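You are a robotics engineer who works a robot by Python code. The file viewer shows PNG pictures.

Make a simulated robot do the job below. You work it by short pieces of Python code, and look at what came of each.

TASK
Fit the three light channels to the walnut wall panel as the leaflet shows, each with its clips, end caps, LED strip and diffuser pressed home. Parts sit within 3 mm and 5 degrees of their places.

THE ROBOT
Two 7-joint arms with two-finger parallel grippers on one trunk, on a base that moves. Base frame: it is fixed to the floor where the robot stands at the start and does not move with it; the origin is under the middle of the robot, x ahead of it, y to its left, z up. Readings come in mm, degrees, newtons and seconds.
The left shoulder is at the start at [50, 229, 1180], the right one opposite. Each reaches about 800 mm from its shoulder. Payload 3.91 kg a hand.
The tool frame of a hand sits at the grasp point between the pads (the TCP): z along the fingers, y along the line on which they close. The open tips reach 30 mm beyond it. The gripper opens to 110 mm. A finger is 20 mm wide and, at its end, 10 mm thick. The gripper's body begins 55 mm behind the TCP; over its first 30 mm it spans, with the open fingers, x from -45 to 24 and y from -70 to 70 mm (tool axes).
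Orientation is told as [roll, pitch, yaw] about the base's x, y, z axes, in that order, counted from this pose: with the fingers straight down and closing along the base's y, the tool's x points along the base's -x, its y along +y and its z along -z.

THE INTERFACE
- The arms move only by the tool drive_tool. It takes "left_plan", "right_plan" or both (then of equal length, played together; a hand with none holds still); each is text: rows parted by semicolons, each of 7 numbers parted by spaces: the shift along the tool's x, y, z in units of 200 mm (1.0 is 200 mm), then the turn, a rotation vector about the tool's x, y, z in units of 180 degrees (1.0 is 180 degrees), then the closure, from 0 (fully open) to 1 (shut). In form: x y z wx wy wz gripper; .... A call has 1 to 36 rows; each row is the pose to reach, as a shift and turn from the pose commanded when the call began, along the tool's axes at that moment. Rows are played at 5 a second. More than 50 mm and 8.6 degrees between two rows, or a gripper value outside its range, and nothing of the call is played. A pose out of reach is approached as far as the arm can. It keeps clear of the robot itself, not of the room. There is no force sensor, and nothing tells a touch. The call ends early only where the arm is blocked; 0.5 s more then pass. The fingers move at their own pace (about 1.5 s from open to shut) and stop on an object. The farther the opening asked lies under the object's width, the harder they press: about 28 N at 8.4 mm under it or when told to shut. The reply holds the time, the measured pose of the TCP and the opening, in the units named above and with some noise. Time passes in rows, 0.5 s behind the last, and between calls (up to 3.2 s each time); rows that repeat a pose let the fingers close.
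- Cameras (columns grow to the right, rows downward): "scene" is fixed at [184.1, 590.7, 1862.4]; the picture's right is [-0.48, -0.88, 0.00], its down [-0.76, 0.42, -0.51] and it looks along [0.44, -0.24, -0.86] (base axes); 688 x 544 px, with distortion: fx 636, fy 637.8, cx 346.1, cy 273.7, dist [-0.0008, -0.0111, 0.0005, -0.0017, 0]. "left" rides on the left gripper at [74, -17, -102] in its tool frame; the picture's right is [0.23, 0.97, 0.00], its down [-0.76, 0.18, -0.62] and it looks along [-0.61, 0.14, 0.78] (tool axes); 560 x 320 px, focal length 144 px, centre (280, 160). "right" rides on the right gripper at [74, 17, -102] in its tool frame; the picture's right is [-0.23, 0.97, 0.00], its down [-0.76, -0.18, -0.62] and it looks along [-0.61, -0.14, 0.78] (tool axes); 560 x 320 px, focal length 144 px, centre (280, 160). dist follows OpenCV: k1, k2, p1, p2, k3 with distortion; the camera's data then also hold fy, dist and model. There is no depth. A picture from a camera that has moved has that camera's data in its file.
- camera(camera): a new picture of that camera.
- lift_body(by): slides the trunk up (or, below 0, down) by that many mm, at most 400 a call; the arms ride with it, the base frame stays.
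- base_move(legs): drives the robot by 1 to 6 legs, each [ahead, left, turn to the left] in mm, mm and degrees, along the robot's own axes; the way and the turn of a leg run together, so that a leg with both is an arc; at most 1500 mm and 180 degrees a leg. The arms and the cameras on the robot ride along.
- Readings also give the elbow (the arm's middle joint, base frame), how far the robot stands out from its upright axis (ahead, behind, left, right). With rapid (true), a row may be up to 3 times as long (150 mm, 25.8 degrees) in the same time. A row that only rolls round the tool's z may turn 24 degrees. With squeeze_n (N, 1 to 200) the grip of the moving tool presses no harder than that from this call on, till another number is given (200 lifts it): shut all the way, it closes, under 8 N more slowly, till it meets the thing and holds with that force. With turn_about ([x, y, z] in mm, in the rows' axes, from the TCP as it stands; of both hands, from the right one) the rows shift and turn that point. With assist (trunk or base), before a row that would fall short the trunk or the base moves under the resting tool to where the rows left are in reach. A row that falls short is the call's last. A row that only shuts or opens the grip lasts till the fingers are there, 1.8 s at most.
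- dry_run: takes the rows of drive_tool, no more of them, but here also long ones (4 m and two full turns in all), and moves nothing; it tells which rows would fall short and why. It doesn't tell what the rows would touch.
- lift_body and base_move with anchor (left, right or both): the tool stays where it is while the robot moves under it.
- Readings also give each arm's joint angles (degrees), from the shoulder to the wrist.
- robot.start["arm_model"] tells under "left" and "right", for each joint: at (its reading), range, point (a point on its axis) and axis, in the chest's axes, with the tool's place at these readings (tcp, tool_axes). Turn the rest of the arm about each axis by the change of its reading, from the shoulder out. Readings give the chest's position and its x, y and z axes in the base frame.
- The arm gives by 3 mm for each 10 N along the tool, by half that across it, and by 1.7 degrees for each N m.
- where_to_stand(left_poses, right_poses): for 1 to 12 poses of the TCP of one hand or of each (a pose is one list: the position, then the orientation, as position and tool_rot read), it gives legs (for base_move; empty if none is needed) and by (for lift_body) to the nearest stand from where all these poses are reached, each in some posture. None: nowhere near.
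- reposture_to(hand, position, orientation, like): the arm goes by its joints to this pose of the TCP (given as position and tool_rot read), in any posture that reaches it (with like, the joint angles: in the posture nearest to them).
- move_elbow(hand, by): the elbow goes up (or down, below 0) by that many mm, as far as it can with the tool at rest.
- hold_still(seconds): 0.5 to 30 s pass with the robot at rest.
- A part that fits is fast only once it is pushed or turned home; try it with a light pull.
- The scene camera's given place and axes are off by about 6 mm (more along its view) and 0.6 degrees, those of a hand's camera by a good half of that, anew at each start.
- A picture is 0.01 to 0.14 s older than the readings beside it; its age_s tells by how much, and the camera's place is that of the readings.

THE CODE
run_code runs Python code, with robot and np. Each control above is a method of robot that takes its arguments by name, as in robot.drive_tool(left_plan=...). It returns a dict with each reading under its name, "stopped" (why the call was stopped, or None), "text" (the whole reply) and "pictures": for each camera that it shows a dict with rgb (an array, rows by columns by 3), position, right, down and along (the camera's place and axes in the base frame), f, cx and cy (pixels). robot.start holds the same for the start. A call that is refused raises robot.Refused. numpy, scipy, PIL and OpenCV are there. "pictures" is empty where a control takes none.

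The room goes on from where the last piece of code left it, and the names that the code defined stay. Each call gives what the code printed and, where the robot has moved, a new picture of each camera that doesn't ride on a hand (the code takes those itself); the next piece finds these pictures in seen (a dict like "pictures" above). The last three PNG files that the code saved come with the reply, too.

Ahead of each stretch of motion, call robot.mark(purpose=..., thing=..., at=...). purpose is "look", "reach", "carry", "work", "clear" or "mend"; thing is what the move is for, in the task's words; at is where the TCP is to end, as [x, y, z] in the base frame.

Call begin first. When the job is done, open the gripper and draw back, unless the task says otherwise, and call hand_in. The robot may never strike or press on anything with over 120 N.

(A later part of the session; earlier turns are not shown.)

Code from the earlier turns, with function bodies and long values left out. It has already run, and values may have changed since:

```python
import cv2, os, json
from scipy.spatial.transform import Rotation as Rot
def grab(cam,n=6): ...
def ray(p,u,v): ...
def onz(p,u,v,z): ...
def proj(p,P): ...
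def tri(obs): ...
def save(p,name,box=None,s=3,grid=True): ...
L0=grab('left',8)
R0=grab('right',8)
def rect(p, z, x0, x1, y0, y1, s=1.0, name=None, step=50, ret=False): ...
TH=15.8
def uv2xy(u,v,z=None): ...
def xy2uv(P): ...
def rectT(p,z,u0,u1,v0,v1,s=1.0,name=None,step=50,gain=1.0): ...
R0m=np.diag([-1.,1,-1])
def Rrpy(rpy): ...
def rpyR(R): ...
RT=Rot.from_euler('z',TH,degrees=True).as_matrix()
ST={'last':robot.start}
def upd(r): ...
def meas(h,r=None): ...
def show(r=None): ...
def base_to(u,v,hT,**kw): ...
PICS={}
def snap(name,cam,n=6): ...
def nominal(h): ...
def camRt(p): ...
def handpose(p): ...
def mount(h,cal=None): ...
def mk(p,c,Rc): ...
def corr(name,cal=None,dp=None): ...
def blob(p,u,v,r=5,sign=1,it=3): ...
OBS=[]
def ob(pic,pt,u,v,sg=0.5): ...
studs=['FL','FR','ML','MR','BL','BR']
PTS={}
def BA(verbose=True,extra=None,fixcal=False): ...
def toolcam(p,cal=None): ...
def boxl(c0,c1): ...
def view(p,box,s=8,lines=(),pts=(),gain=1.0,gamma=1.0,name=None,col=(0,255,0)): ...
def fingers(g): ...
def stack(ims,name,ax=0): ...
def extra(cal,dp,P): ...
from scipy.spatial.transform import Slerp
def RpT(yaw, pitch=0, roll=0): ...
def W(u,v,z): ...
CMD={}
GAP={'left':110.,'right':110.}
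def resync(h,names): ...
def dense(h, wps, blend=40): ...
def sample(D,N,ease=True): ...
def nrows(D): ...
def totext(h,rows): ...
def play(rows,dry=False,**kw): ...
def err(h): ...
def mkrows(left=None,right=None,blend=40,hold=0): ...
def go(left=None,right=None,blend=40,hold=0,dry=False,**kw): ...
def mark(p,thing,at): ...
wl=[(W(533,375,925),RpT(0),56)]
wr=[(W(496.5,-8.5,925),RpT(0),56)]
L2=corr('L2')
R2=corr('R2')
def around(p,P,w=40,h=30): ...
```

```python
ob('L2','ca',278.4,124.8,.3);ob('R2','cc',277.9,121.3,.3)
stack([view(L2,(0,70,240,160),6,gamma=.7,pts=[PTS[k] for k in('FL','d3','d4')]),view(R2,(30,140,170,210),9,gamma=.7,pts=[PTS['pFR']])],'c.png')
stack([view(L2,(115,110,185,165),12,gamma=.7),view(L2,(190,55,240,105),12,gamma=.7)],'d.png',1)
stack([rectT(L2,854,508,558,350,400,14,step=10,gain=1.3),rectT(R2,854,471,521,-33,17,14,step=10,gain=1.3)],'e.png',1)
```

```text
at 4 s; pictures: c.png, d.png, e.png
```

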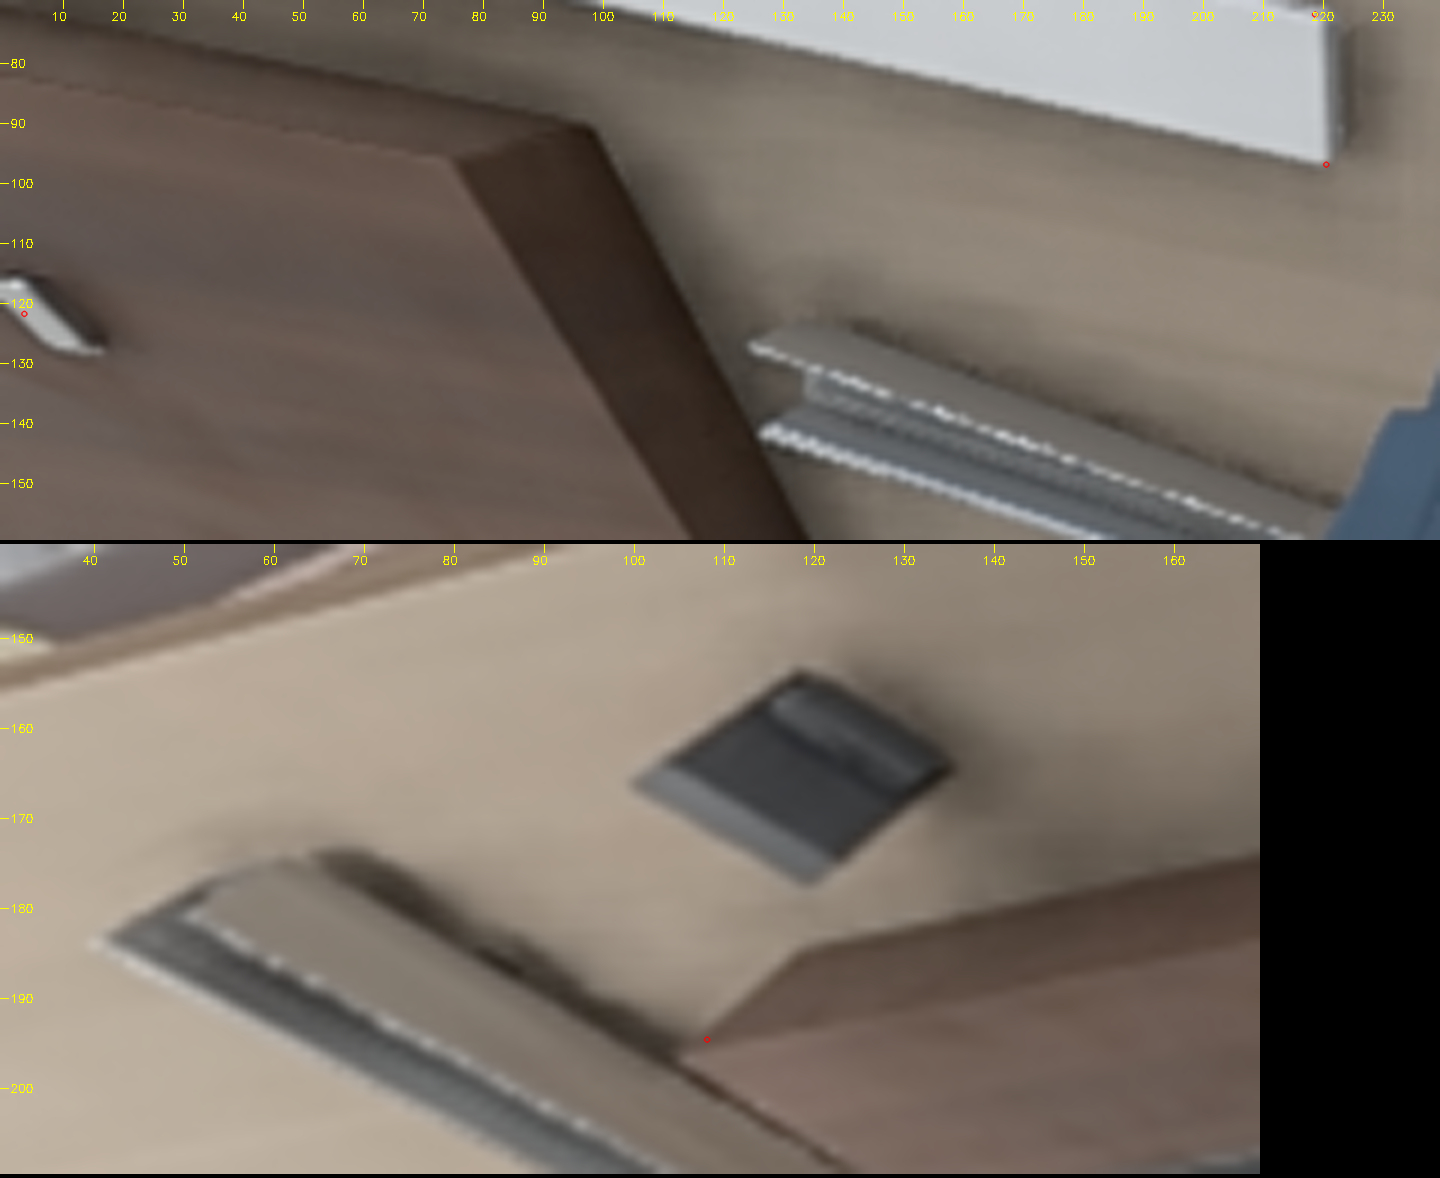

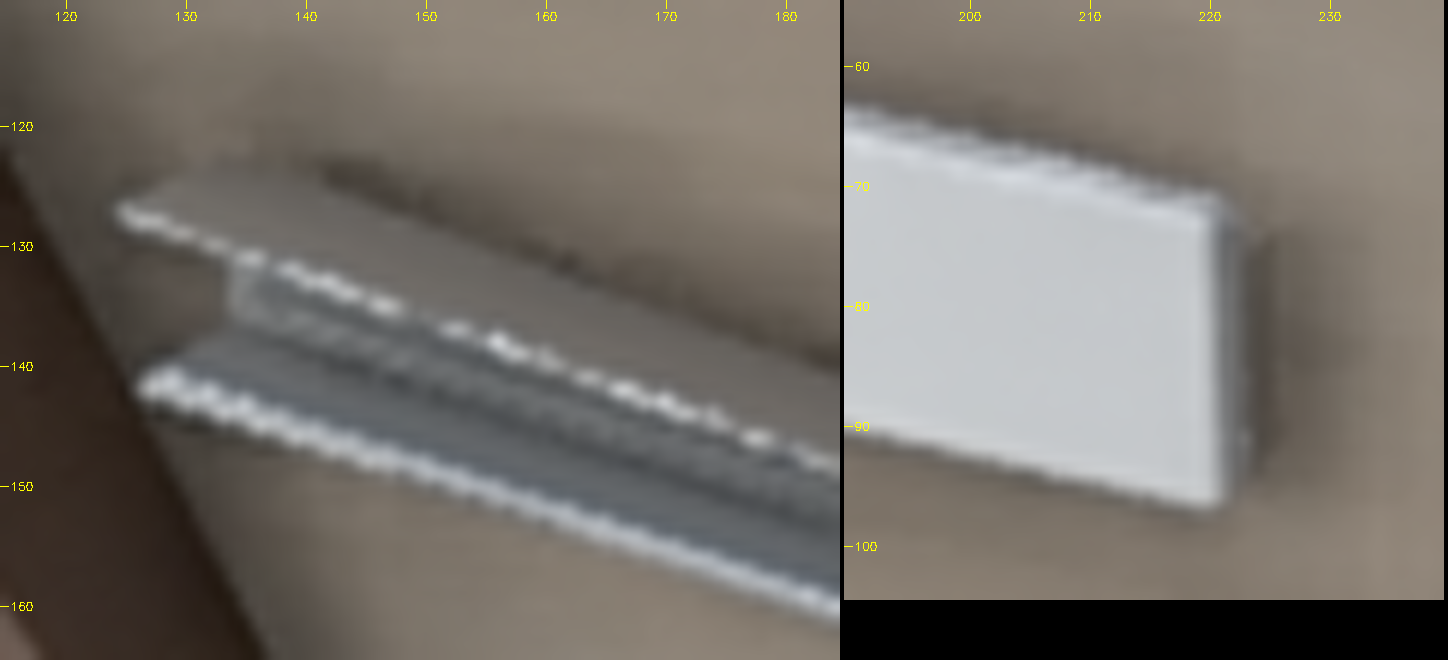

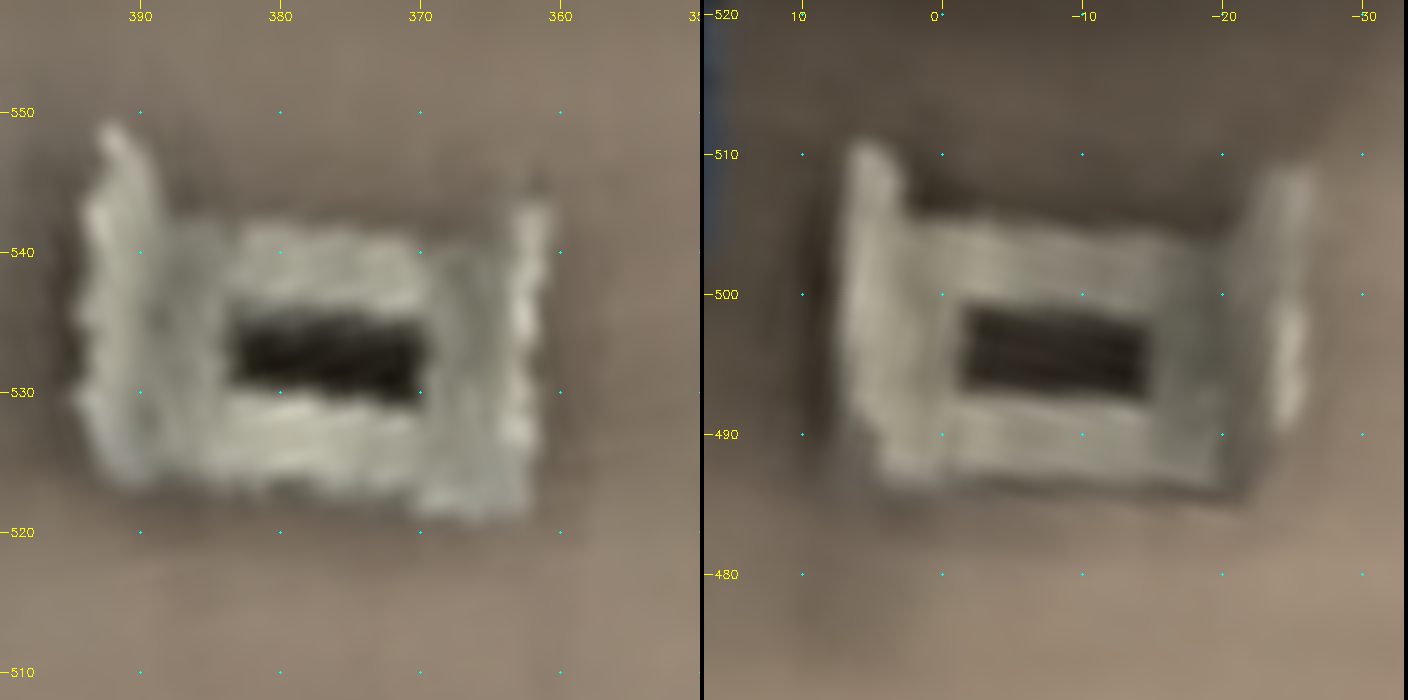

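```python
for a in [('L2','pFL',75,96),('L2','pFLb',97.5,90.3),('R2','pFR',105,196.6),('R2','pFRb',119,184),('R2','pFL',448.6,129.3),('R2','pFLb',431,121),
 ('L2','d3',220.5,72),('L2','d4',221,97),('R2','d1',311,109.5),('R2','d2',315,130),('L1','pFL',184.3,65),('L1','pFLb',189,63.5),('R1','pFL',352.3,102),('R1','pFLb',349.3,99),('R1','pFRb',179.4,139.8)]: ob(*a,0.6)
ob('L2','BL',*blob(PICS['L2'],91.5,202,6),.7)
def extra(cal,dp,P):
    r=[]
    for k,X in dict(T_a=(10,-55,30),T_b=(-10,-55,30),T_c=(10,55,30),T_d=(-10,55,30)).items(): r+=list((P[k]-X)/[.7,.3,.7])
    r+=list(dp['TL']/[.01,.01,.01,.002,.002,.002])+list(dp['TR']/[.01,.01,.01,.002,.002,.002])
    r+=[(P['T_s1'][1]+P['T_s4'][1])/.2,(P['T_s2'][1]+P['T_s3'][1])/.2]
    for k in('T_s2','T_s3','T_s4'): r+=[(P[k][0]-P['T_s1'][0])/.1,(P[k][2]-P['T_s1'][2])/.1]
    for k in studs[1:]: r.append((P[k][2]-P['FL'][2])/.3)
    for k in('d2','d3','d4'): r.append((P[k][2]-P['d1'][2])/.3)
    for k in('cb','cc'): r.append((P[k][2]-P['ca'][2])/.3)
    for k in('pBL','pBR','pFR'): r.append((P[k][2]-P['pFL'][2])/.3)
    r.append((P['pFLb'][2]-P['pFRb'][2])/.3)
    r+=list((P['pFL']-P['pFLb'])[:2]/.2)+list((P['pFR']-P['pFRb'])[:2]/.2)
    return r
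BA(extra=extra)

from scipy.ndimage import gaussian_filter
def raygrid(p,box,ss):
    x0,y0,x1,y1=box; rng=np.random.RandomState(0)
    Y,X=np.mgrid[0:(y1-y0)*ss,0:(x1-x0)*ss].astype(float)
    X=(X+rng.rand(*X.shape))/ss-.5+x0; Y=(Y+rng.rand(*Y.shape))/ss-.5+y0
    f=p['f'];fy=p.get('fy',f)
    if p.get('dist') is not None:
        K=np.array([[f,0,p['cx']],[0,fy,p['cy']],[0,0,1.]]); xy=cv2.undistortPoints(np.stack([X,Y],-1).reshape(-1,1,2),K,np.array(p['dist'],float))[:,0]; x,y=xy.T
    else: x=(X.ravel()-p['cx'])/f;y=(Y.ravel()-p['cy'])/fy
    return (np.outer(x,p['right'])+np.outer(y,p['down'])+p['along']).astype(np.float32)
def cast(o,D,objs):
    # objs: list of (t,R,[(lo,hi,labelbase)]) -> label per ray (0 = none)
    best=np.full(len(D),1e9,np.float32); lab=np.zeros(len(D),np.int32)
    for t,R,bs in objs:
        oo=(R.T@(o-t)).astype(np.float32); d=D@R.astype(np.float32); d[np.abs(d)<1e-9]=1e-9; inv=(1/d).T.copy()
        for lo,hi,lb in bs:
            a=(np.float32(lo)-oo)[:,None]*inv; b=(np.float32(hi)-oo)[:,None]*inv
            n=np.minimum(a,b); tn=np.maximum(np.maximum(n[0],n[1]),n[2]); fa=np.maximum(a,b); tf=np.minimum(np.minimum(fa[0],fa[1]),fa[2])
            m=np.nonzero((tn<tf)&(tn>0)&(tn<best-1e-5))[0]
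            if len(m):
                ax=n[:,m].argmax(0); sg=(inv[ax,m]<0).astype(int); best[m]=tn[m]; lab[m]=np.asarray(lb)[ax*2+sg] if np.ndim(lb) else lb*6+ax*2+sg
    return lab
class View:
    def __init__(s,p,box,ss=4,blur=.6,mask=None,deg=2):
        H,Wd=p['rgb'].shape[:2]; box=[int(round(b)) for b in box]; box=[max(box[0],0),max(box[1],0),min(box[2],Wd),min(box[3],H)]
        s.p=p;s.box=box;s.ss=ss;s.blur=blur;s.D=raygrid(p,box,ss);x0,y0,x1,y1=box;s.sh=(y1-y0,x1-x0)
        s.im=p['rgb'][y0:y1,x0:x1].astype(float); Y,X=np.mgrid[-1:1:s.sh[0]*1j,-1:1:s.sh[1]*1j]
        s.poly=[X*0+1]+([X,Y] if deg>0 else [])+([X*X,X*Y,Y*Y] if deg>1 else [])
        s.w=np.ones(s.sh) if mask is None else mask
        s.pix=((np.arange(s.sh[0]*ss)//ss)[:,None]*s.sh[1]+(np.arange(s.sh[1]*ss)//ss)[None]).ravel()
    def cover(s,objs):
        lab=cast(np.array(s.p['position']),s.D,objs); n=s.sh[0]*s.sh[1]; L=lab.max()+1
        c=np.bincount(lab*n+s.pix,minlength=L*n).reshape(L,*s.sh)/s.ss**2
        return {l:c[l] for l in range(L) if c[l].any()}
    def focus(s,objs,r=3,excl=None):
        c=s.cover(objs); m=sum(v for k,v in c.items() if k)>0
        s.w=cv2.dilate(m.astype(np.uint8),cv2.getStructuringElement(cv2.MORPH_ELLIPSE,(2*r+1,2*r+1))).astype(float)
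        if excl:
            c=s.cover(excl); ks=[v for k,v in c.items() if k]
            if ks: s.w*=1-cv2.dilate((sum(ks)>0).astype(np.uint8),np.ones((3,3),np.uint8))
        return s
    def res(s,objs,ret=False):
        c=s.cover(objs); A=[]
        for l,v in c.items():
            v=cv2.GaussianBlur(v,(5,5),s.blur)
            A+= [v*q for q in s.poly] if l==0 else [v]
        A=np.stack([a.ravel() for a in A],1); w=s.w.ravel(); m=w>0; y=s.im.reshape(-1,3); Am=A[m]; mu=y[m].mean(0)
        col=np.linalg.solve(Am.T@Am+0.02*np.eye(A.shape[1]),Am.T@(y[m]-mu))
        if ret: return (A@col+mu).reshape(*s.sh,3)
        return (Am@col+mu-y[m]).ravel()
def fit(views,model,x0,step,prior=None,it=12,verbose=True):
    # model(x,i)-> objs for view i ; Gauss-Newton with central differences
    x=np.array(x0,float); step=np.array(step,float); x00=x.copy(); pr=np.full(len(x),1e3) if prior is None else np.array(prior,float)
    F=lambda x:np.concatenate([v.res(model(x,i)) for i,v in enumerate(views)]+[(x-x00)/pr*15])
    r=F(x)
    for k in range(it):
        J=np.stack([(F(x+np.eye(len(x))[j]*step[j])-F(x-np.eye(len(x))[j]*step[j]))/2 for j in range(len(x))],1)
        d=-np.linalg.solve(J.T@J+1e-3*np.eye(len(x)),J.T@r); d=d/max(1,np.abs(d).max()/6); ok=False
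        cand=[(F(x+a*d*step),a) for a in(1.8,1,.4)]; r2,a=min(cand,key=lambda c:c[0]@c[0])
        if r2@r2<r@r: x=x+a*d*step; r=r2
        else: break
        if np.abs(a*d).max()<.08: break
    if verbose: print('fit',np.round(x,2),'rms %.2f'%np.sqrt((r**2).mean()),'it',k)
    return x
def cmp(views,model,x,name,s=10,lines=True,gain=1.2):
    ims=[]
    for i,v in enumerate(views):
        objs=model(x,i); L=[(t+R@a,t+R@b) for t,R,bs in objs for lo,hi,_ in bs for a,b in boxl(lo,hi)] if lines else []
        a=view(v.p,v.box,s,L,gain=gain); syn=v.res(objs,True)*(0.5+0.5*v.w[...,None])
        b=np.clip(cv2.resize(syn.astype(np.float32)*gain,None,fx=s,fy=s,interpolation=cv2.INTER_CUBIC),0,255).astype(np.uint8)
        ims.append(np.concatenate([view(v.p,v.box,s,gain=gain),a,b],1))
    stack(ims,name)
def Rz(a): return Rot.from_euler('z',a,degrees=True).as_matrix()
def clipboxes(Lh=15,Wh=9,tb=4,ta=2.2,H=15,sl=7,sw=3.2):
    # x across, y along the long axis
    return [((-Wh,-Lh+ta,0),(Wh,-sl,tb),1),((-Wh,sl,0),(Wh,Lh-ta,tb),2),((-Wh,-sl,0),(-sw,sl,tb),[18,19,20,21,22,23]),((sw,-sl,0),(Wh,sl,tb),[18,19,20,21,22,23]),
      ((-Wh,-Lh,0),(Wh,-Lh+ta,H),4),((-Wh,Lh-ta,0),(Wh,Lh,H),5),((-sw,-sl,0),(sw,sl,tb+.01),[36]*6)]
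```

```text
left [ 4.01  2.64 -3.65 -0.28  0.05  0.15] +- [0.59 0.31 0.68 0.09 0.12 0.11]
right [-8.02  0.28 10.   -0.53  0.19 -0.06] +- [0.56 0.32 0.66 0.09 0.14 0.11]
scene [ 1.32 -0.56 -2.52 -0.28 -0.43 -0.09] +- [4.2  3.72 3.79 0.21 0.24 0.13]
BL [731.6  92.3 874.6] [1.3 0.8 1.3]
BR [ 736.  -176.2  874.6] [1.6 1.2 1.3]
FL [584.2  86.  874.6] [1.  0.7 1.3]
FR [ 586.3 -103.2  874.7] [1.2 0.9 1.3]
ML [660.6 -77.6 874.6] [1.3 0.9 1.3]
MR [ 661.6 -187.1  874.6] [1.4 1.1 1.3]
T_a [ -5.7 -55.6  29.8] [0.5 0.3 0.6]
T_b [-24.2 -50.5  29.9] [0.5 0.3 0.6]
T_c [24.2 50.2 30. ] [0.5 0.3 0.6]
T_d [ 5.7 55.6 30.2] [0.5 0.3 0.6]
T_led [ 23.9   0.1 -85.9] [0.9 0.2 0.7]
T_s1 [  8.5 -49.8 -62. ] [0.8 0.6 0.8]
T_s2 [ 14.1 -30.  -62. ] [0.8 0.4 0.8]
T_s3 [ 27.8  18.2 -61.9] [0.8 0.4 0.8]
T_s4 [ 33.4  38.  -62. ] [0.8 0.6 0.8]
ca [532.1 376.  853.8] [0.9 0.8 1.3]
cb [685.5 392.4 853.8] [1.4 1.2 1.3]
cc [495.7  -8.1 853.8] [0.9 0.6 1.3]
d1 [489.2  29.4 858.7] [0.9 0.7 1.1]
d2 [513.2  30.1 858.8] [1.  0.8 1.2]
d3 [488.2 307.4 858.5] [0.8 0.7 1.2]
d4 [511.9 308.  858.7] [0.9 0.7 1.2]
lfR [ 841.8 -284.9  850.7] [4.2 4.  4.4]
pBL [774.9 172.8 870.4] [1.6 1.2 1. ]
pBR [ 781.7 -284.9  870.4] [2.1 1.8 1. ]
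pFL [539.6 169.5 870.4] [0.8 0.7 1. ]
pFLb [539.6 169.5 847.4] [0.8 0.7 1. ]
pFR [ 544.5 -287.2  870.5] [1.4 1.5 1. ]
pFRb [ 544.5 -287.2  847.3] [1.4 1.5 1.1]
st1 [697.5 329.2 860.4] [1.5 1.1 1.9]
L0 rms 0.26 [] [-0.43  0.08  0.05 -0.02  0.03  0.  ]
L1 rms 0.27 [] [ 0.14  0.39 -0.02  0.04 -0.   -0.01]
L2 rms 0.15 [] [ 0.01 -0.52  0.28 -0.02 -0.01 -0.  ]
R0 rms 0.38 [] [ 0.27  0.    0.1  -0.   -0.02 -0.04]
R1 rms 0.31 [] [-0.35  0.15 -0.06  0.01  0.03  0.02]
R2 rms 0.42 [('d2', [-1.2, -0.0])] [ 0.32 -0.12 -0.33  0.01  0.    0.02]
S0 rms 0.26 [] 0
S1 rms 0.26 [] 0
TL rms 0.11 [] [-0.  0.  0. -0. -0.  0.]
TR rms 0.15 [] [ 0. -0. -0. -0.  0. -0.]
at 4 s; pictures: none, as the robot has not moved
```

```python
ZT=float(PTS['pFLb'][2]); ZP=float(PTS['pFL'][2]); print(ZT,ZP)
import time
def fingobj(p,g=None):
    t,R=p['tool']; g=p['state'][p['cam']+'_finger_gap'] if g is None else g
    return (t,R,[((-10,g/2,5),(10,g/2+8.5,30),10),((-10,-g/2-8.5,5),(10,-g/2,30),11),((-10,g/2,-60),(10,g/2+14,5),12),((-10,-g/2-14,-60),(10,-g/2,5),13)])
vs=[];who=[]
for n,k,w in(('L2','ca',0),('R2','cc',1),('R1','ca',0),('L1','cc',1),('S0','ca',0),('S0','cc',1)):
    p=corr(n); vs.append(View(p,around(p,PTS[k]+[0,0,3],20,16),4)); who.append(w)
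def model(x,i):
    o=x[7+3*who[i]:10+3*who[i]]; off=np.r_[x[13+2*(i-2):15+2*(i-2)],0] if i>=2 else 0
    return [(W(o[0],o[1],ZT)+off,RT@Rz(o[2]),clipboxes(*x[:7]))]
x0=[15,9,4,2.2,15,7,3.2,*xy2uv(PTS['ca'])[:2],-4.5,*xy2uv(PTS['cc'])[:2],-4.5]+[0]*8
for i,v in enumerate(vs): v.focus(model(x0,i),3)
t0=time.time();x=fit(vs,model,x0,[.3]*7+[.3,.3,1]*2+[.3]*8);print(time.time()-t0)
cmp(vs,model,x,'c.png',8)
```

```text
847.3589385107712 870.4238450745709
fit [ 15.73   8.91   3.94   2.66  14.2    7.15   3.09 533.72 376.14  -5.96 496.91  -8.76  -3.94  -0.15  -0.66  -0.17   0.53  -1.23  -0.97  -0.98   0.13] rms 8.53 it 7
9.395377397537231
at 4 s; pictures: c.png
```

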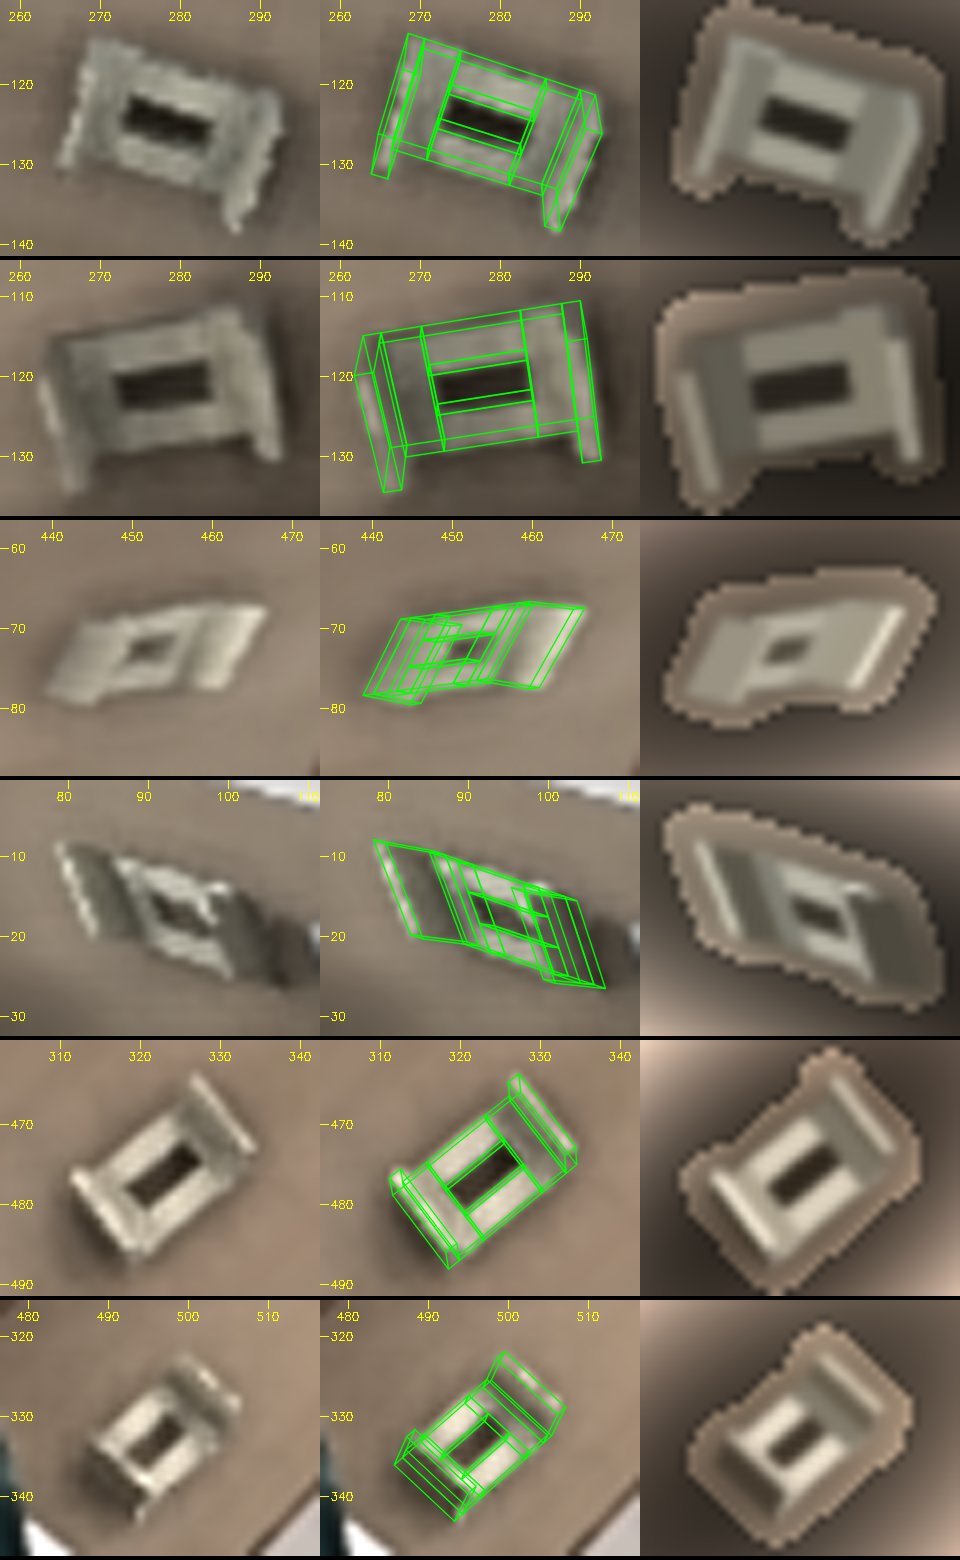

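```python
CLIP=clipboxes(15.5,9,4,2.5,14.2,7.15,3.1)
ZT=849.0; PSI=0.75
BIAS={'left':[],'right':[]}
def notebias(h,name):
    t,R=handpose(PICS[name]); BIAS[h].append(np.r_[t-CMD[h][0],np.degrees(Rot.from_matrix(R@CMD[h][1].T).as_rotvec())]); 
    b=BIAS[h][-1]; print('bias',h,np.round(xy2uv(b[:3]),2),np.round(xy2uv(b[3:]),2))
notebias('left','L2');notebias('right','R2')
def tocmd(h,name,t,R):
    # target given in the frame of picture `name` -> commanded frame
    ta,Ra=corr(name)['tool']; tc,Rc=PICS[name]['cmd']
    return tc+(t-ta), (Rc@Ra.T)@R
PICS['L2']['cmd']=CMD['left'];PICS['R2']['cmd']=CMD['right']
def snap(name,cam,n=6):
    p=grab(cam,n); p['state']={k:v for k,v in ST['last'].items() if k!='pictures'}; p['cam']=cam; PICS[name]=p
    if cam!='scene': p['cmd']=CMD[cam]; notebias(cam,name)
    return corr(name)
tl,Rl=tocmd('left','L2',W(533.0,376.1,882),RpT(-5.8)); tr,Rr=tocmd('right','R2',W(496.3,-8.6,882),RpT(-4.1))
mark('reach','clip',tl)
rows=mkrows([(tl+[0,0,18],Rl,46,20),(tl,Rl,44,12)],[(tr+[0,0,18],Rr,44,20),(tr,Rr,42,12)],blend=8)
for h in rows: rows[h]+=[(rows[h][-1][0],rows[h][-1][1],18.)]
play(rows)
L3=snap('L3','left');R3=snap('R3','right')
def inhand(p,x,boxes):
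    t,R=p['tool']; return (t+R@np.array(x[:3]),R@Rot.from_rotvec(np.radians(x[3:6])).as_matrix()@R0m,boxes)
stack([view(p,(235,110,325,170),14,[(o[0]+o[1]@a,o[0]+o[1]@b) for o in [inhand(p,[0,0,33,0,0,0],CLIP)] for lo,hi,_ in o[2][4:] for a,b in boxl(lo,hi)],gain=1.3) for p in(L3,R3)],'c.png')
```

```text
bias left [-0.31 -0.53 -1.33] [ 0.14 -0.    0.05]
bias right [-0.72 -0.87 -1.23] [ 0.1  -0.14  0.05]
left at [532.9 377.5 883.2] [ 0.1 -0.1 -5.9] meas-cmd [-0.5  0.3  0.2] [ 0.2 -0.1 -0.1] gap 30.0 q [-41.5, 108.5, 10.7, 116.2, 88.8, -55.2, 29.3] t 5.7
right at [496.9  -8.2 884.1] [-0.3  0.1 -4. ] meas-cmd [ 0.2 -0.7  0.5] [-0.2 -0.   0.2] gap 30.0 q [78.7, 13.6, -100.2, 112.9, -104.9, 83.0, -74.8] t 5.7
{"left joints allow a turn about the tool's z of": [200.0, -140.0], "right joints allow a turn about the tool's z of": [260.0, -100.0]}
bias left [-0.25 -0.64  0.14] [ 0.19 -0.14  0.  ]
bias right [-0.18  0.41 -0.39] [-0.19  0.    0.11]
at 6 s; pictures: scene, c.png
```

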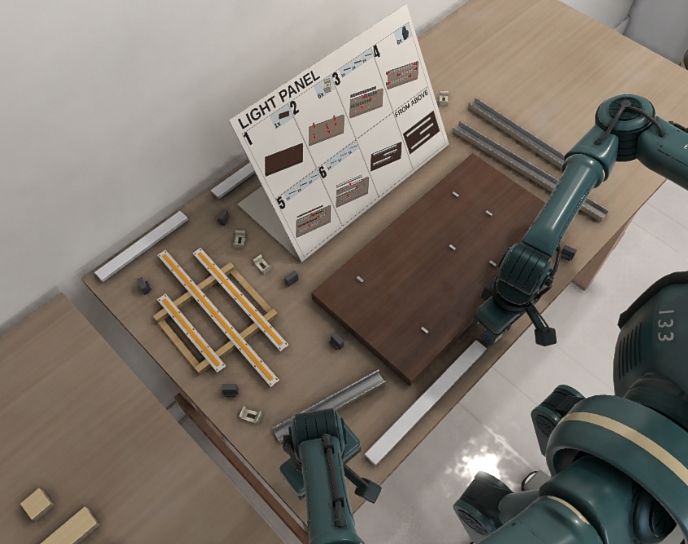

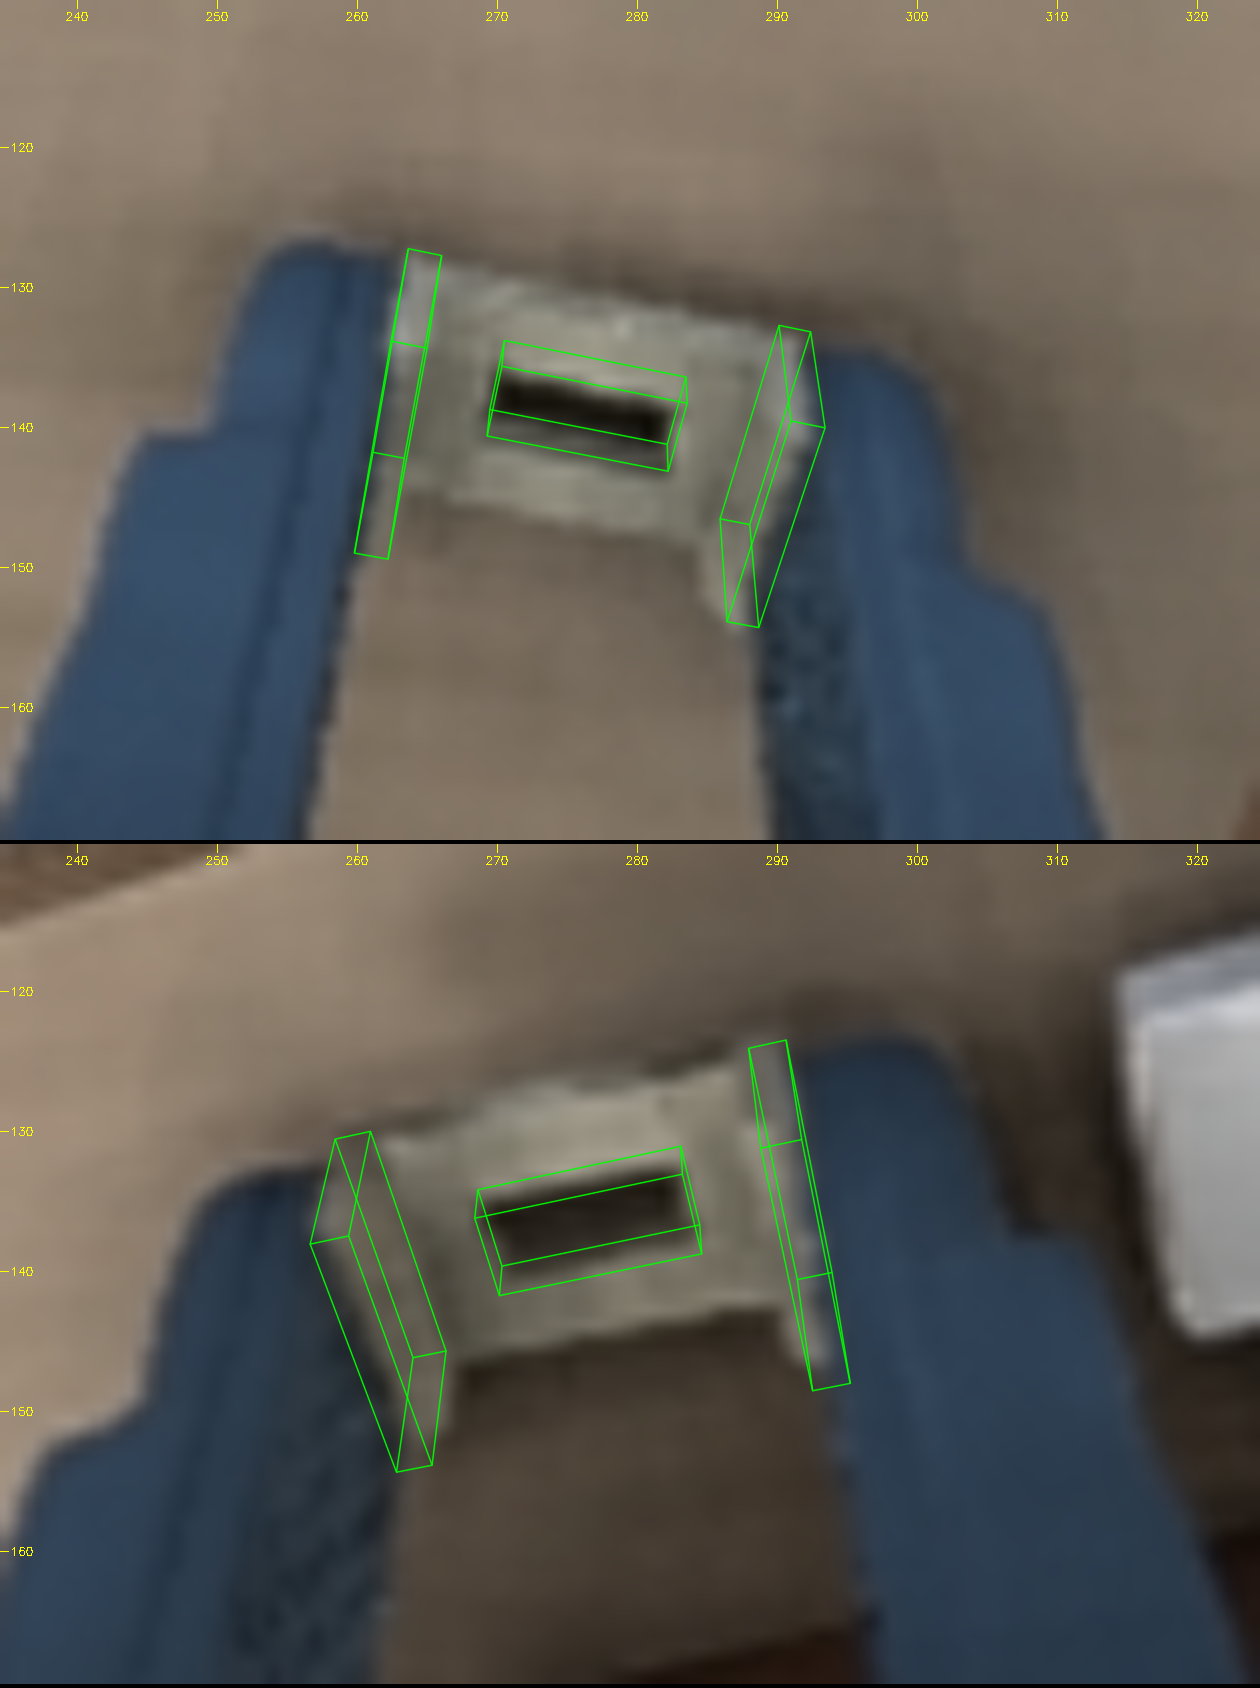

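```python
INH={}
def fit_inhand(p,boxes,x0,box,free=(0,1,2,4),name=None,step=(.25,.25,.4,1,1,1),prior=(3,1,1,1,3,1),r=2,g=None):
    v=View(p,box,5); x0=np.array(x0,float); free=list(free)
    def full(x): y=x0.copy(); y[free]=x; return y
    fo=fingobj(p,g)
    m=lambda x,i:[inhand(p,full(x),boxes),fo]
    v.focus([inhand(p,x0,boxes)],r)
    x=fit([v],m,x0[free],np.array(step)[free],np.array(prior)[free])
    if name: cmp([v],m,x,name,8)
    return full(x)
CLIP=clipboxes(15.1,9,4,2.4,14,7.15,3.1)
for h,p in(('left',L3),('right',R3)):
    INH[h]=fit_inhand(p,CLIP,[0,0,34,0,0,0],(250,115,305,165),free=(0,1),name=h+'.png')
def BI(h,n=3): return np.mean(BIAS[h][-n:],0)
def cmdpose(h,t,R):
    b=BI(h); return t-b[:3],R
def hov(k,z): return np.r_[PTS[k][:2],z]
tl,Rl=cmdpose('left',hov('FL',936),RpT(-90+PSI)); tr,Rr=cmdpose('right',hov('MR',936),RpT(-90+PSI))
mark('carry','clip',hov('FL',904))
wl=[(CMD['left'][0]+[0,0,70],RpT(-12)),(tl+[0,0,18],RpT(-86)),(tl,Rl,None,20)]
wr=[(CMD['right'][0]+[0,0,70],RpT(-10)),(tr+[0,0,18],RpT(-86)),(tr,Rr,None,20)]
go(wl,wr,dry=True)
```

```text
fit [-1.05 -0.58] rms 7.61 it 2
fit [ 0.49 -0.22] rms 8.44 it 2
left hand would fall short: row 11, 12, 13 (row 11: joint 1, 2 at its end (1 is at the shoulder); short by 6.0 mm and 1.0 degrees; another posture of the arm reaches the last pose; with assist the robot looks for a place from which the rows are in reach)
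at 6 s; pictures: scene, left.png, right.png
```

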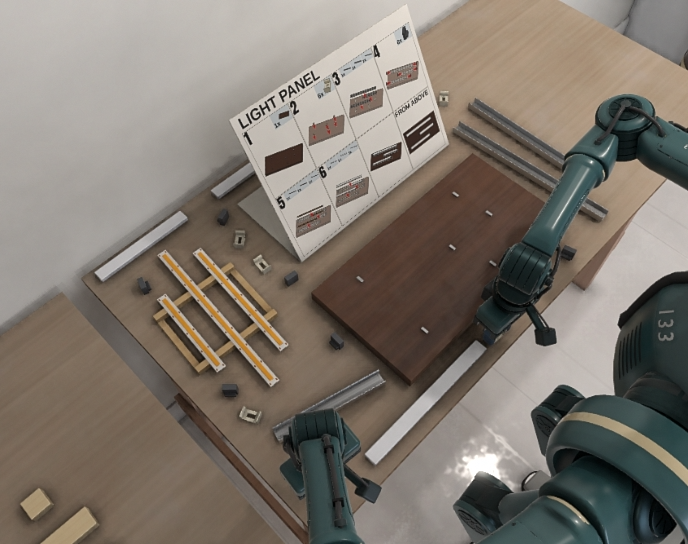

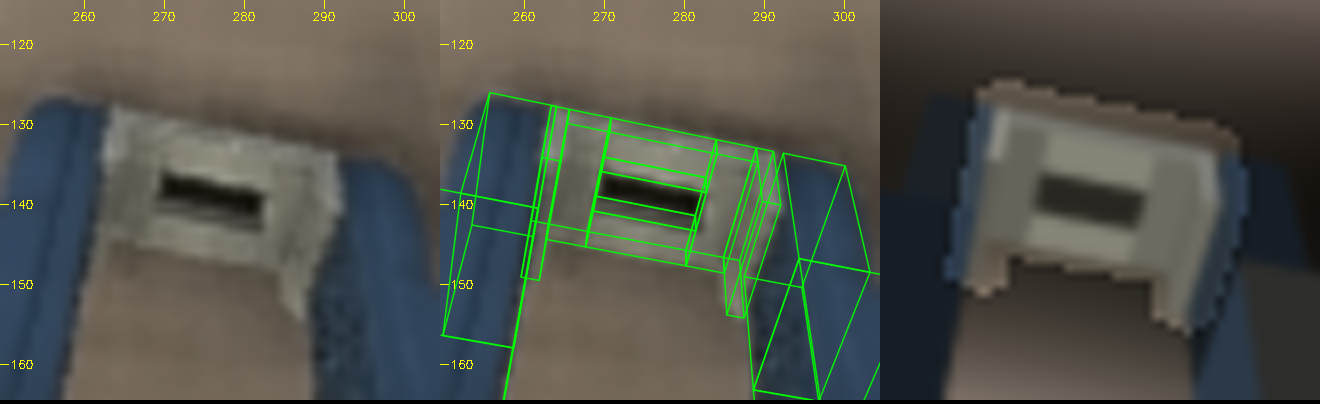

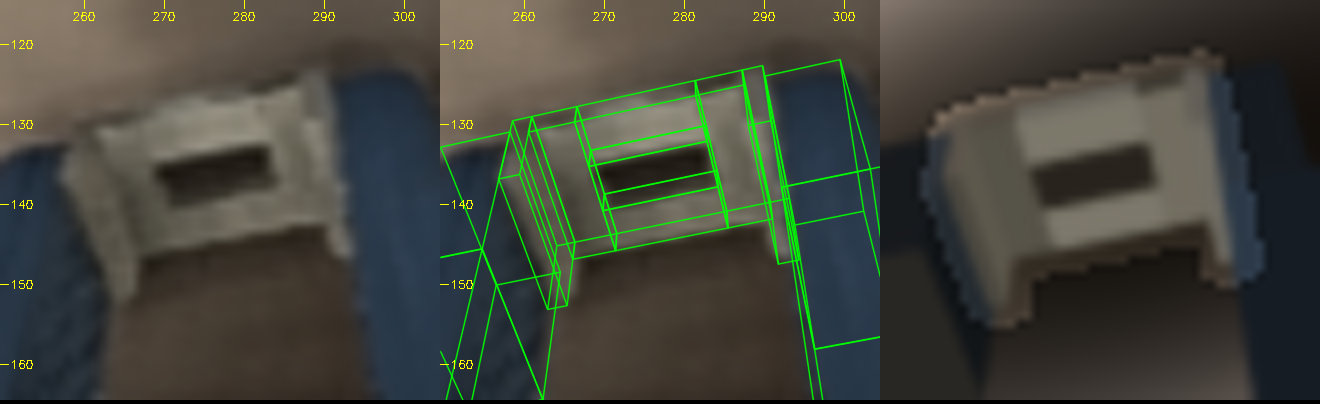

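```python
AM=robot.start['arm_model']
def rod(a,th):
    K=np.array([[0,-a[2],a[1]],[a[2],0,-a[0]],[-a[1],a[0],0]]); return np.eye(3)+np.sin(th)*K+(1-np.cos(th))*K@K
AMn={h:dict(at=np.array(m['at']),pt=np.array(m['point']),ax=np.array(m['axis'])/np.linalg.norm(m['axis'],axis=1)[:,None],tcp=np.array(m['tcp']),R=np.array(m['tool_axes']).T,rg=np.array(m['range'])) for h,m in AM.items()}
def fk(h,q,chest=None):
    m=AMn[h]; t,R=chest if chest is not None else curchest(); P=[];A=[]
    for i in range(7):
        P.append(t+R@m['pt'][i]);A.append(R@m['ax'][i]); Ri=rod(m['ax'][i],np.radians(q[i]-m['at'][i])); t=t+R@(m['pt'][i]-Ri@m['pt'][i]); R=R@Ri
    return t+R@m['tcp'],R@m['R'],np.array(P),np.array(A)
def curchest():
    r=ST['last']; return np.array(r['chest position']),np.array(r['chest axes']).T
def stand(u,v,hT,z=1181): return W(u,v,z),Rz(TH+hT)
def ik(h,t,R,q0,chest=None,it=60,pull=None):
    q=np.array(q0,float); rg=AMn[h]['rg']
    for k in range(it):
        p,Rc,P,A=fk(h,q,chest); e=np.r_[(t-p)/200,Rot.from_matrix(R@Rc.T).as_rotvec()]
        J=np.vstack([np.cross(A,p-P).T/200,A.T]); Ji=J.T@np.linalg.inv(J@J.T+1e-4*np.eye(6))
        mid=rg.mean(1);hw=(rg[:,1]-rg[:,0])/2; xx=(q-mid)/hw
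        g=-np.sign(xx)*np.clip(np.abs(xx)-.8,0,None)*1.5
        if pull is not None: g=g+np.radians(pull-q)*.3
        d=Ji@e+(np.eye(7)-Ji@J)@g*(k<it-8); d/=max(1,np.abs(d).max()/.3)
        q=np.clip(q+np.degrees(d),rg[:,0],rg[:,1])
        if np.abs(d).max()<2e-4: break
    p,Rc,P,A=fk(h,q,chest)
    return q,np.linalg.norm(t-p)+200*Rot.from_matrix(R@Rc.T).magnitude(),P
for h in('left','right'):
    q=ST['last'][h+'_joint angles']; p,R,P,A=fk(h,q); print(h,np.round(p-meas(h)[0],1),np.round(rpyR(R)-rpyR(meas(h)[1]),1),np.round(xy2uv(P[3])))
ql=np.array(ST['last']['left_joint angles'])
for q0 in([70,25,70,110,90,-85,-30],[50,45,60,110,90,-85,-30],[30,60,50,110,90,-85,-30]):
    q,e,P=ik('left',hov('FL',990),RpT(-90),q0); print(np.round(q),round(e,1),np.round(xy2uv(P[3])))
q,e,P=ik('left',W(533,377,990),RpT(-6),ql); print(np.round(q),round(e,1),np.round(xy2uv(P[3])))
# null-space family at the present pose
t,R=meas('left'); q=ql.copy()
for k in range(40):
    p,Rc,P,A=fk('left',q); J=np.vstack([np.cross(A,p-P).T/200,A.T]); n=np.linalg.svd(J)[2][-1]
    dz=(fk('left',q+n)[2][3]-P[3])[2]; n=n*(-np.sign(dz)); q,e,P=ik('left',t,R,q+n*8,it=6)
    if k%3==0: print(np.round(q),round(e,1),np.round(xy2uv(P[3])))
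```

```text
left [-1.3  0.  -0.5] [-0.   0.1  0.1] [ 319.  503. 1244.]
right [-1.3 -0.5 -0.1] [-0.1  0.1  0. ] [ 535. -302. 1118.]
[ 87.  36. -87. 113.  89. -92. -13.] 0.0 [ 500.  374. 1170.]
[ 87.  36. -87. 113.  89. -92. -13.] 0.0 [ 500.  374. 1170.]
[ 87.  36. -87. 113.  89. -92. -13.] 0.0 [ 500.  374. 1170.]
[-13. 103.   5. 120.  97. -77.  25.] 0.0 [ 272.  511. 1247.]
[-44. 105.  16. 116.  87. -59.  29.] 0.0 [ 311.  507. 1230.]
[-57.  99.  33. 116.  83. -66.  28.] 0.0 [ 296.  514. 1199.]
[-66.  98.  43. 116.  82. -68.  28.] 3.7 [ 292.  515. 1190.]
[-66.  98.  43. 116.  82. -68.  28.] 3.8 [ 292.  515. 1190.]
[-66.  98.  43. 116.  82. -68.  28.] 3.8 [ 292.  515. 1190.]
[-66.  98.  43. 116.  82. -68.  28.] 3.8 [ 292.  515. 1190.]
[-66.  98.  43. 116.  82. -68.  28.] 3.8 [ 292.  515. 1190.]
[-66.  98.  43. 116.  82. -68.  28.] 3.8 [ 292.  515. 1190.]
[-66.  98.  43. 116.  82. -68.  28.] 3.8 [ 292.  515. 1190.]
[-66.  98.  43. 116.  82. -68.  28.] 3.8 [ 292.  515. 1190.]
[-66.  98.  43. 116.  82. -68.  28.] 3.8 [ 292.  515. 1190.]
[-66.  98.  43. 116.  82. -68.  28.] 3.8 [ 292.  515. 1190.]
[-66.  98.  43. 116.  82. -68.  28.] 3.8 [ 292.  515. 1190.]
[-66.  98.  43. 116.  82. -68.  28.] 3.8 [ 292.  515. 1190.]
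at 6 s; pictures: none, as the robot has not moved
```

```python
qa,e,P=ik('left',W(540,360,985),RpT(-15),ql); print(np.round(qa))
for q0 in ([75,40,-80,113,89,-92,-13],[60,45,-70,113,89,-85,-13]):
    qb,e,P=ik('left',hov('FL',965),RpT(-90+PSI),q0); print(np.round(qb),e,np.round(xy2uv(P[3])))
    for s in np.linspace(0,1,9):
        p,R,P,A=fk('left',qa+(qb-qa)*s); print('  ',np.round(xy2uv(p)),np.round(rpyR(RT.T@R)),np.round(xy2uv(P[3])))
```

```text
[-22. 108.  11. 120.  99. -72.  19.]
[ 82.  36. -86. 113.  84. -92. -12.] 1.5928708511067782e-05 [ 498.  374. 1146.]
   [540. 360. 985.] [  0.   0. -15.] [ 292.  503. 1267.]
   [529. 373. 970.] [ -5.  -2. -13.] [ 264.  516. 1226.]
   [527. 359. 948.] [-10.  -3. -15.] [ 256.  520. 1178.]
   [535. 323. 930.] [-16.  -5. -21.] [ 270.  515. 1132.]
   [548. 271. 921.] [-19.  -8. -31.] [ 304.  501. 1096.]
   [562. 213. 923.] [-19. -11. -43.] [ 352.  479. 1077.]
   [572. 159. 934.] [-15. -12. -58.] [ 406.  449. 1079.]
   [578. 114. 949.] [ -8.  -9. -75.] [ 457.  414. 1103.]
   [584.  86. 965.] [  0.  -0. -89.] [ 498.  374. 1146.]
[ 82.  36. -86. 113.  84. -92. -12.] 1.9070555613483518e-05 [ 498.  374. 1146.]
   [540. 360. 985.] [  0.   0. -15.] [ 292.  503. 1267.]
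   [529. 373. 970.] [ -5.  -2. -13.] [ 264.  516. 1226.]
   [527. 359. 948.] [-10.  -3. -15.] [ 256.  520. 1178.]
   [535. 323. 930.] [-16.  -5. -21.] [ 270.  515. 1132.]
   [548. 271. 921.] [-19.  -8. -31.] [ 304.  501. 1096.]
   [562. 213. 923.] [-19. -11. -43.] [ 352.  479. 1077.]
   [572. 159. 934.] [-15. -12. -58.] [ 406.  449. 1079.]
   [578. 114. 949.] [ -8.  -9. -75.] [ 457.  414. 1103.]
   [584.  86. 965.] [  0.  -0. -89.] [ 498.  374. 1146.]
at 6 s; pictures: none, as the robot has not moved
```

```python
mark('carry','clip',hov('FL',904))
wl=[(CMD['left'][0]+[0,0,60],RpT(-8)),(W(540,355,1005),RpT(-18))]
go(wl,wr)
def repost(h,t,R,like):
    r=upd(robot.reposture_to(hand=h,position=[float(x) for x in t],orientation=[float(x) for x in rpyR(R)],like=[float(x) for x in like]))
    CMD[h]=(np.array(t,float),R); BIAS[h]=[]; err(h); print(r['stopped']); return r
qb,e,P=ik('left',hov('FL',985),RpT(-90+PSI),[82,36,-86,113,84,-92,-12])
repost('left',hov('FL',985),RpT(-90+PSI),qb)
L4=snap('L4','left');R4=snap('R4','right');show()
save(L4,'l.png',(0,0,560,220),3);save(R4,'r.png',(0,0,560,220),3)
```

```text
left at [ 540.2  355.4 1004.6] [  0.1   0.1 -18.1] meas-cmd [ 0.2  0.4 -0.4] [ 0.1  0.1 -0.1] gap 30.0 q [-18.3, 108.7, 11.6, 120.9, 101.7, -74.7, 16.1] t 9.0
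right at [ 662.3 -188.6  935.7] [  0.2   0.3 -89.2] meas-cmd [ 0.3 -1.7 -1.1] [ 0.3 -0.2  0. ] gap 30.0 q [83.9, 39.9, -91.2, 97.6, -95.4, 85.3, -32.8] t 9.0
{"left joints allow a turn about the tool's z of": [190.0, -180.0], "right joints allow a turn about the tool's z of": [200.0, -140.0]}
Traceback (most recent call last):
  File "code23", line 9, in <module>
    repost('left',hov('FL',985),RpT(-90+PSI),qb)
    ~~~~~~^^^^^^^^^^^^^^^^^^^^^^^^^^^^^^^^^^^^^^
  File "code23", line 6, in repost
    r=upd(robot.reposture_to(hand=h,position=[float(x) for x in t],orientation=[float(x) for x in rpyR(R)],like=[float(x) for x in like]))
          ~~~~~~~~~~~~~~~~~~^^^^^^^^^^^^^^^^^^^^^^^^^^^^^^^^^^^^^^^^^^^^^^^^^^^^^^^^^^^^^^^^^^^^^^^^^^^^^^^^^^^^^^^^^^^^^^^^^^^^^^^^^^^^^
Refused: it found no way there; nothing moved
at 9 s; pictures: scene
```

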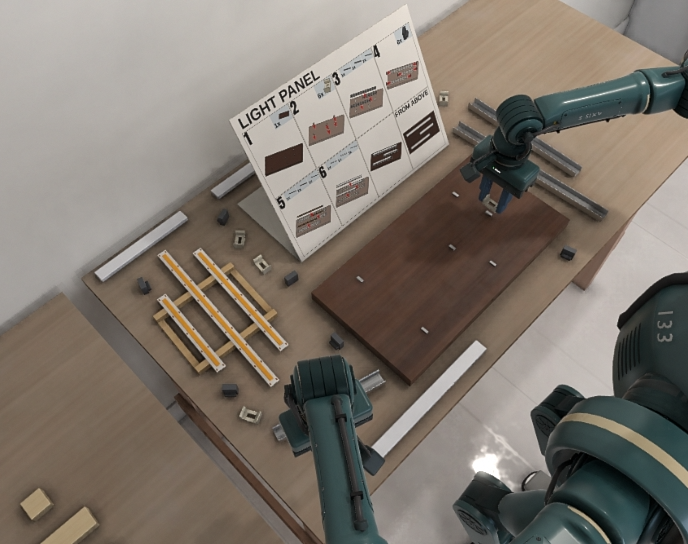

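```python
qa=np.array(ST['last']['left_joint angles'])
def jpath(h,qa,qb):
    ps=np.array([fk(h,qa+(qb-qa)*s)[0] for s in np.linspace(0,1,21)]); a,b=ps[0],ps[-1]; d=(b-a)/np.linalg.norm(b-a)
    return ps[:,2].min(), np.linalg.norm(np.cross(ps-a,d),axis=1).max()
for z in(950,965,985):
    for q0 in([82,36,-86,113,84,-92,-12],[100,36,-80,113,84,-80,-12],[120,40,-70,113,84,-70,-12]):
        qb,e,P=ik('left',hov('FL',z),RpT(-90+PSI),q0); print(z,np.round(qb),round(e,1),np.round(xy2uv(P[3])),np.round(jpath('left',qa,qb)))
R4=snap('R4','right'); save(R4,'r.png',(0,0,560,220),3)
```

```text
950 [ 81.  36. -87. 113.  82. -91. -12.] 0.0 [ 498.  374. 1138.] [922.  63.]
950 [ 87.  36. -94. 113.  86. -86. -12.] 0.0 [ 500.  374. 1164.] [926.  59.]
950 [ 92.  35. -99. 113.  88. -82. -11.] 0.0 [ 502.  372. 1183.] [928.  56.]
965 [ 83.  36. -86. 113.  84. -92. -12.] 0.0 [ 499.  374. 1146.] [932.  59.]
965 [ 89.  36. -93. 113.  87. -87. -12.] 0.0 [ 500.  374. 1171.] [935.  56.]
965 [ 93.  36. -98. 113.  90. -83. -12.] 0.0 [ 501.  373. 1190.] [937.  54.]
985 [ 87.  36. -87. 114.  88. -92. -12.] 0.0 [ 500.  374. 1165.] [944.  54.]
985 [ 91.  36. -91. 114.  90. -89. -12.] 0.0 [ 500.  375. 1181.] [945.  53.]
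985 [ 95.  36. -97. 114.  92. -85. -12.] 0.0 [ 500.  374. 1200.] [947.  51.]
bias right [-0.03 -0.82 -0.15] [ 0.26 -0.19  0.  ]
at 9 s; pictures: r.png
```

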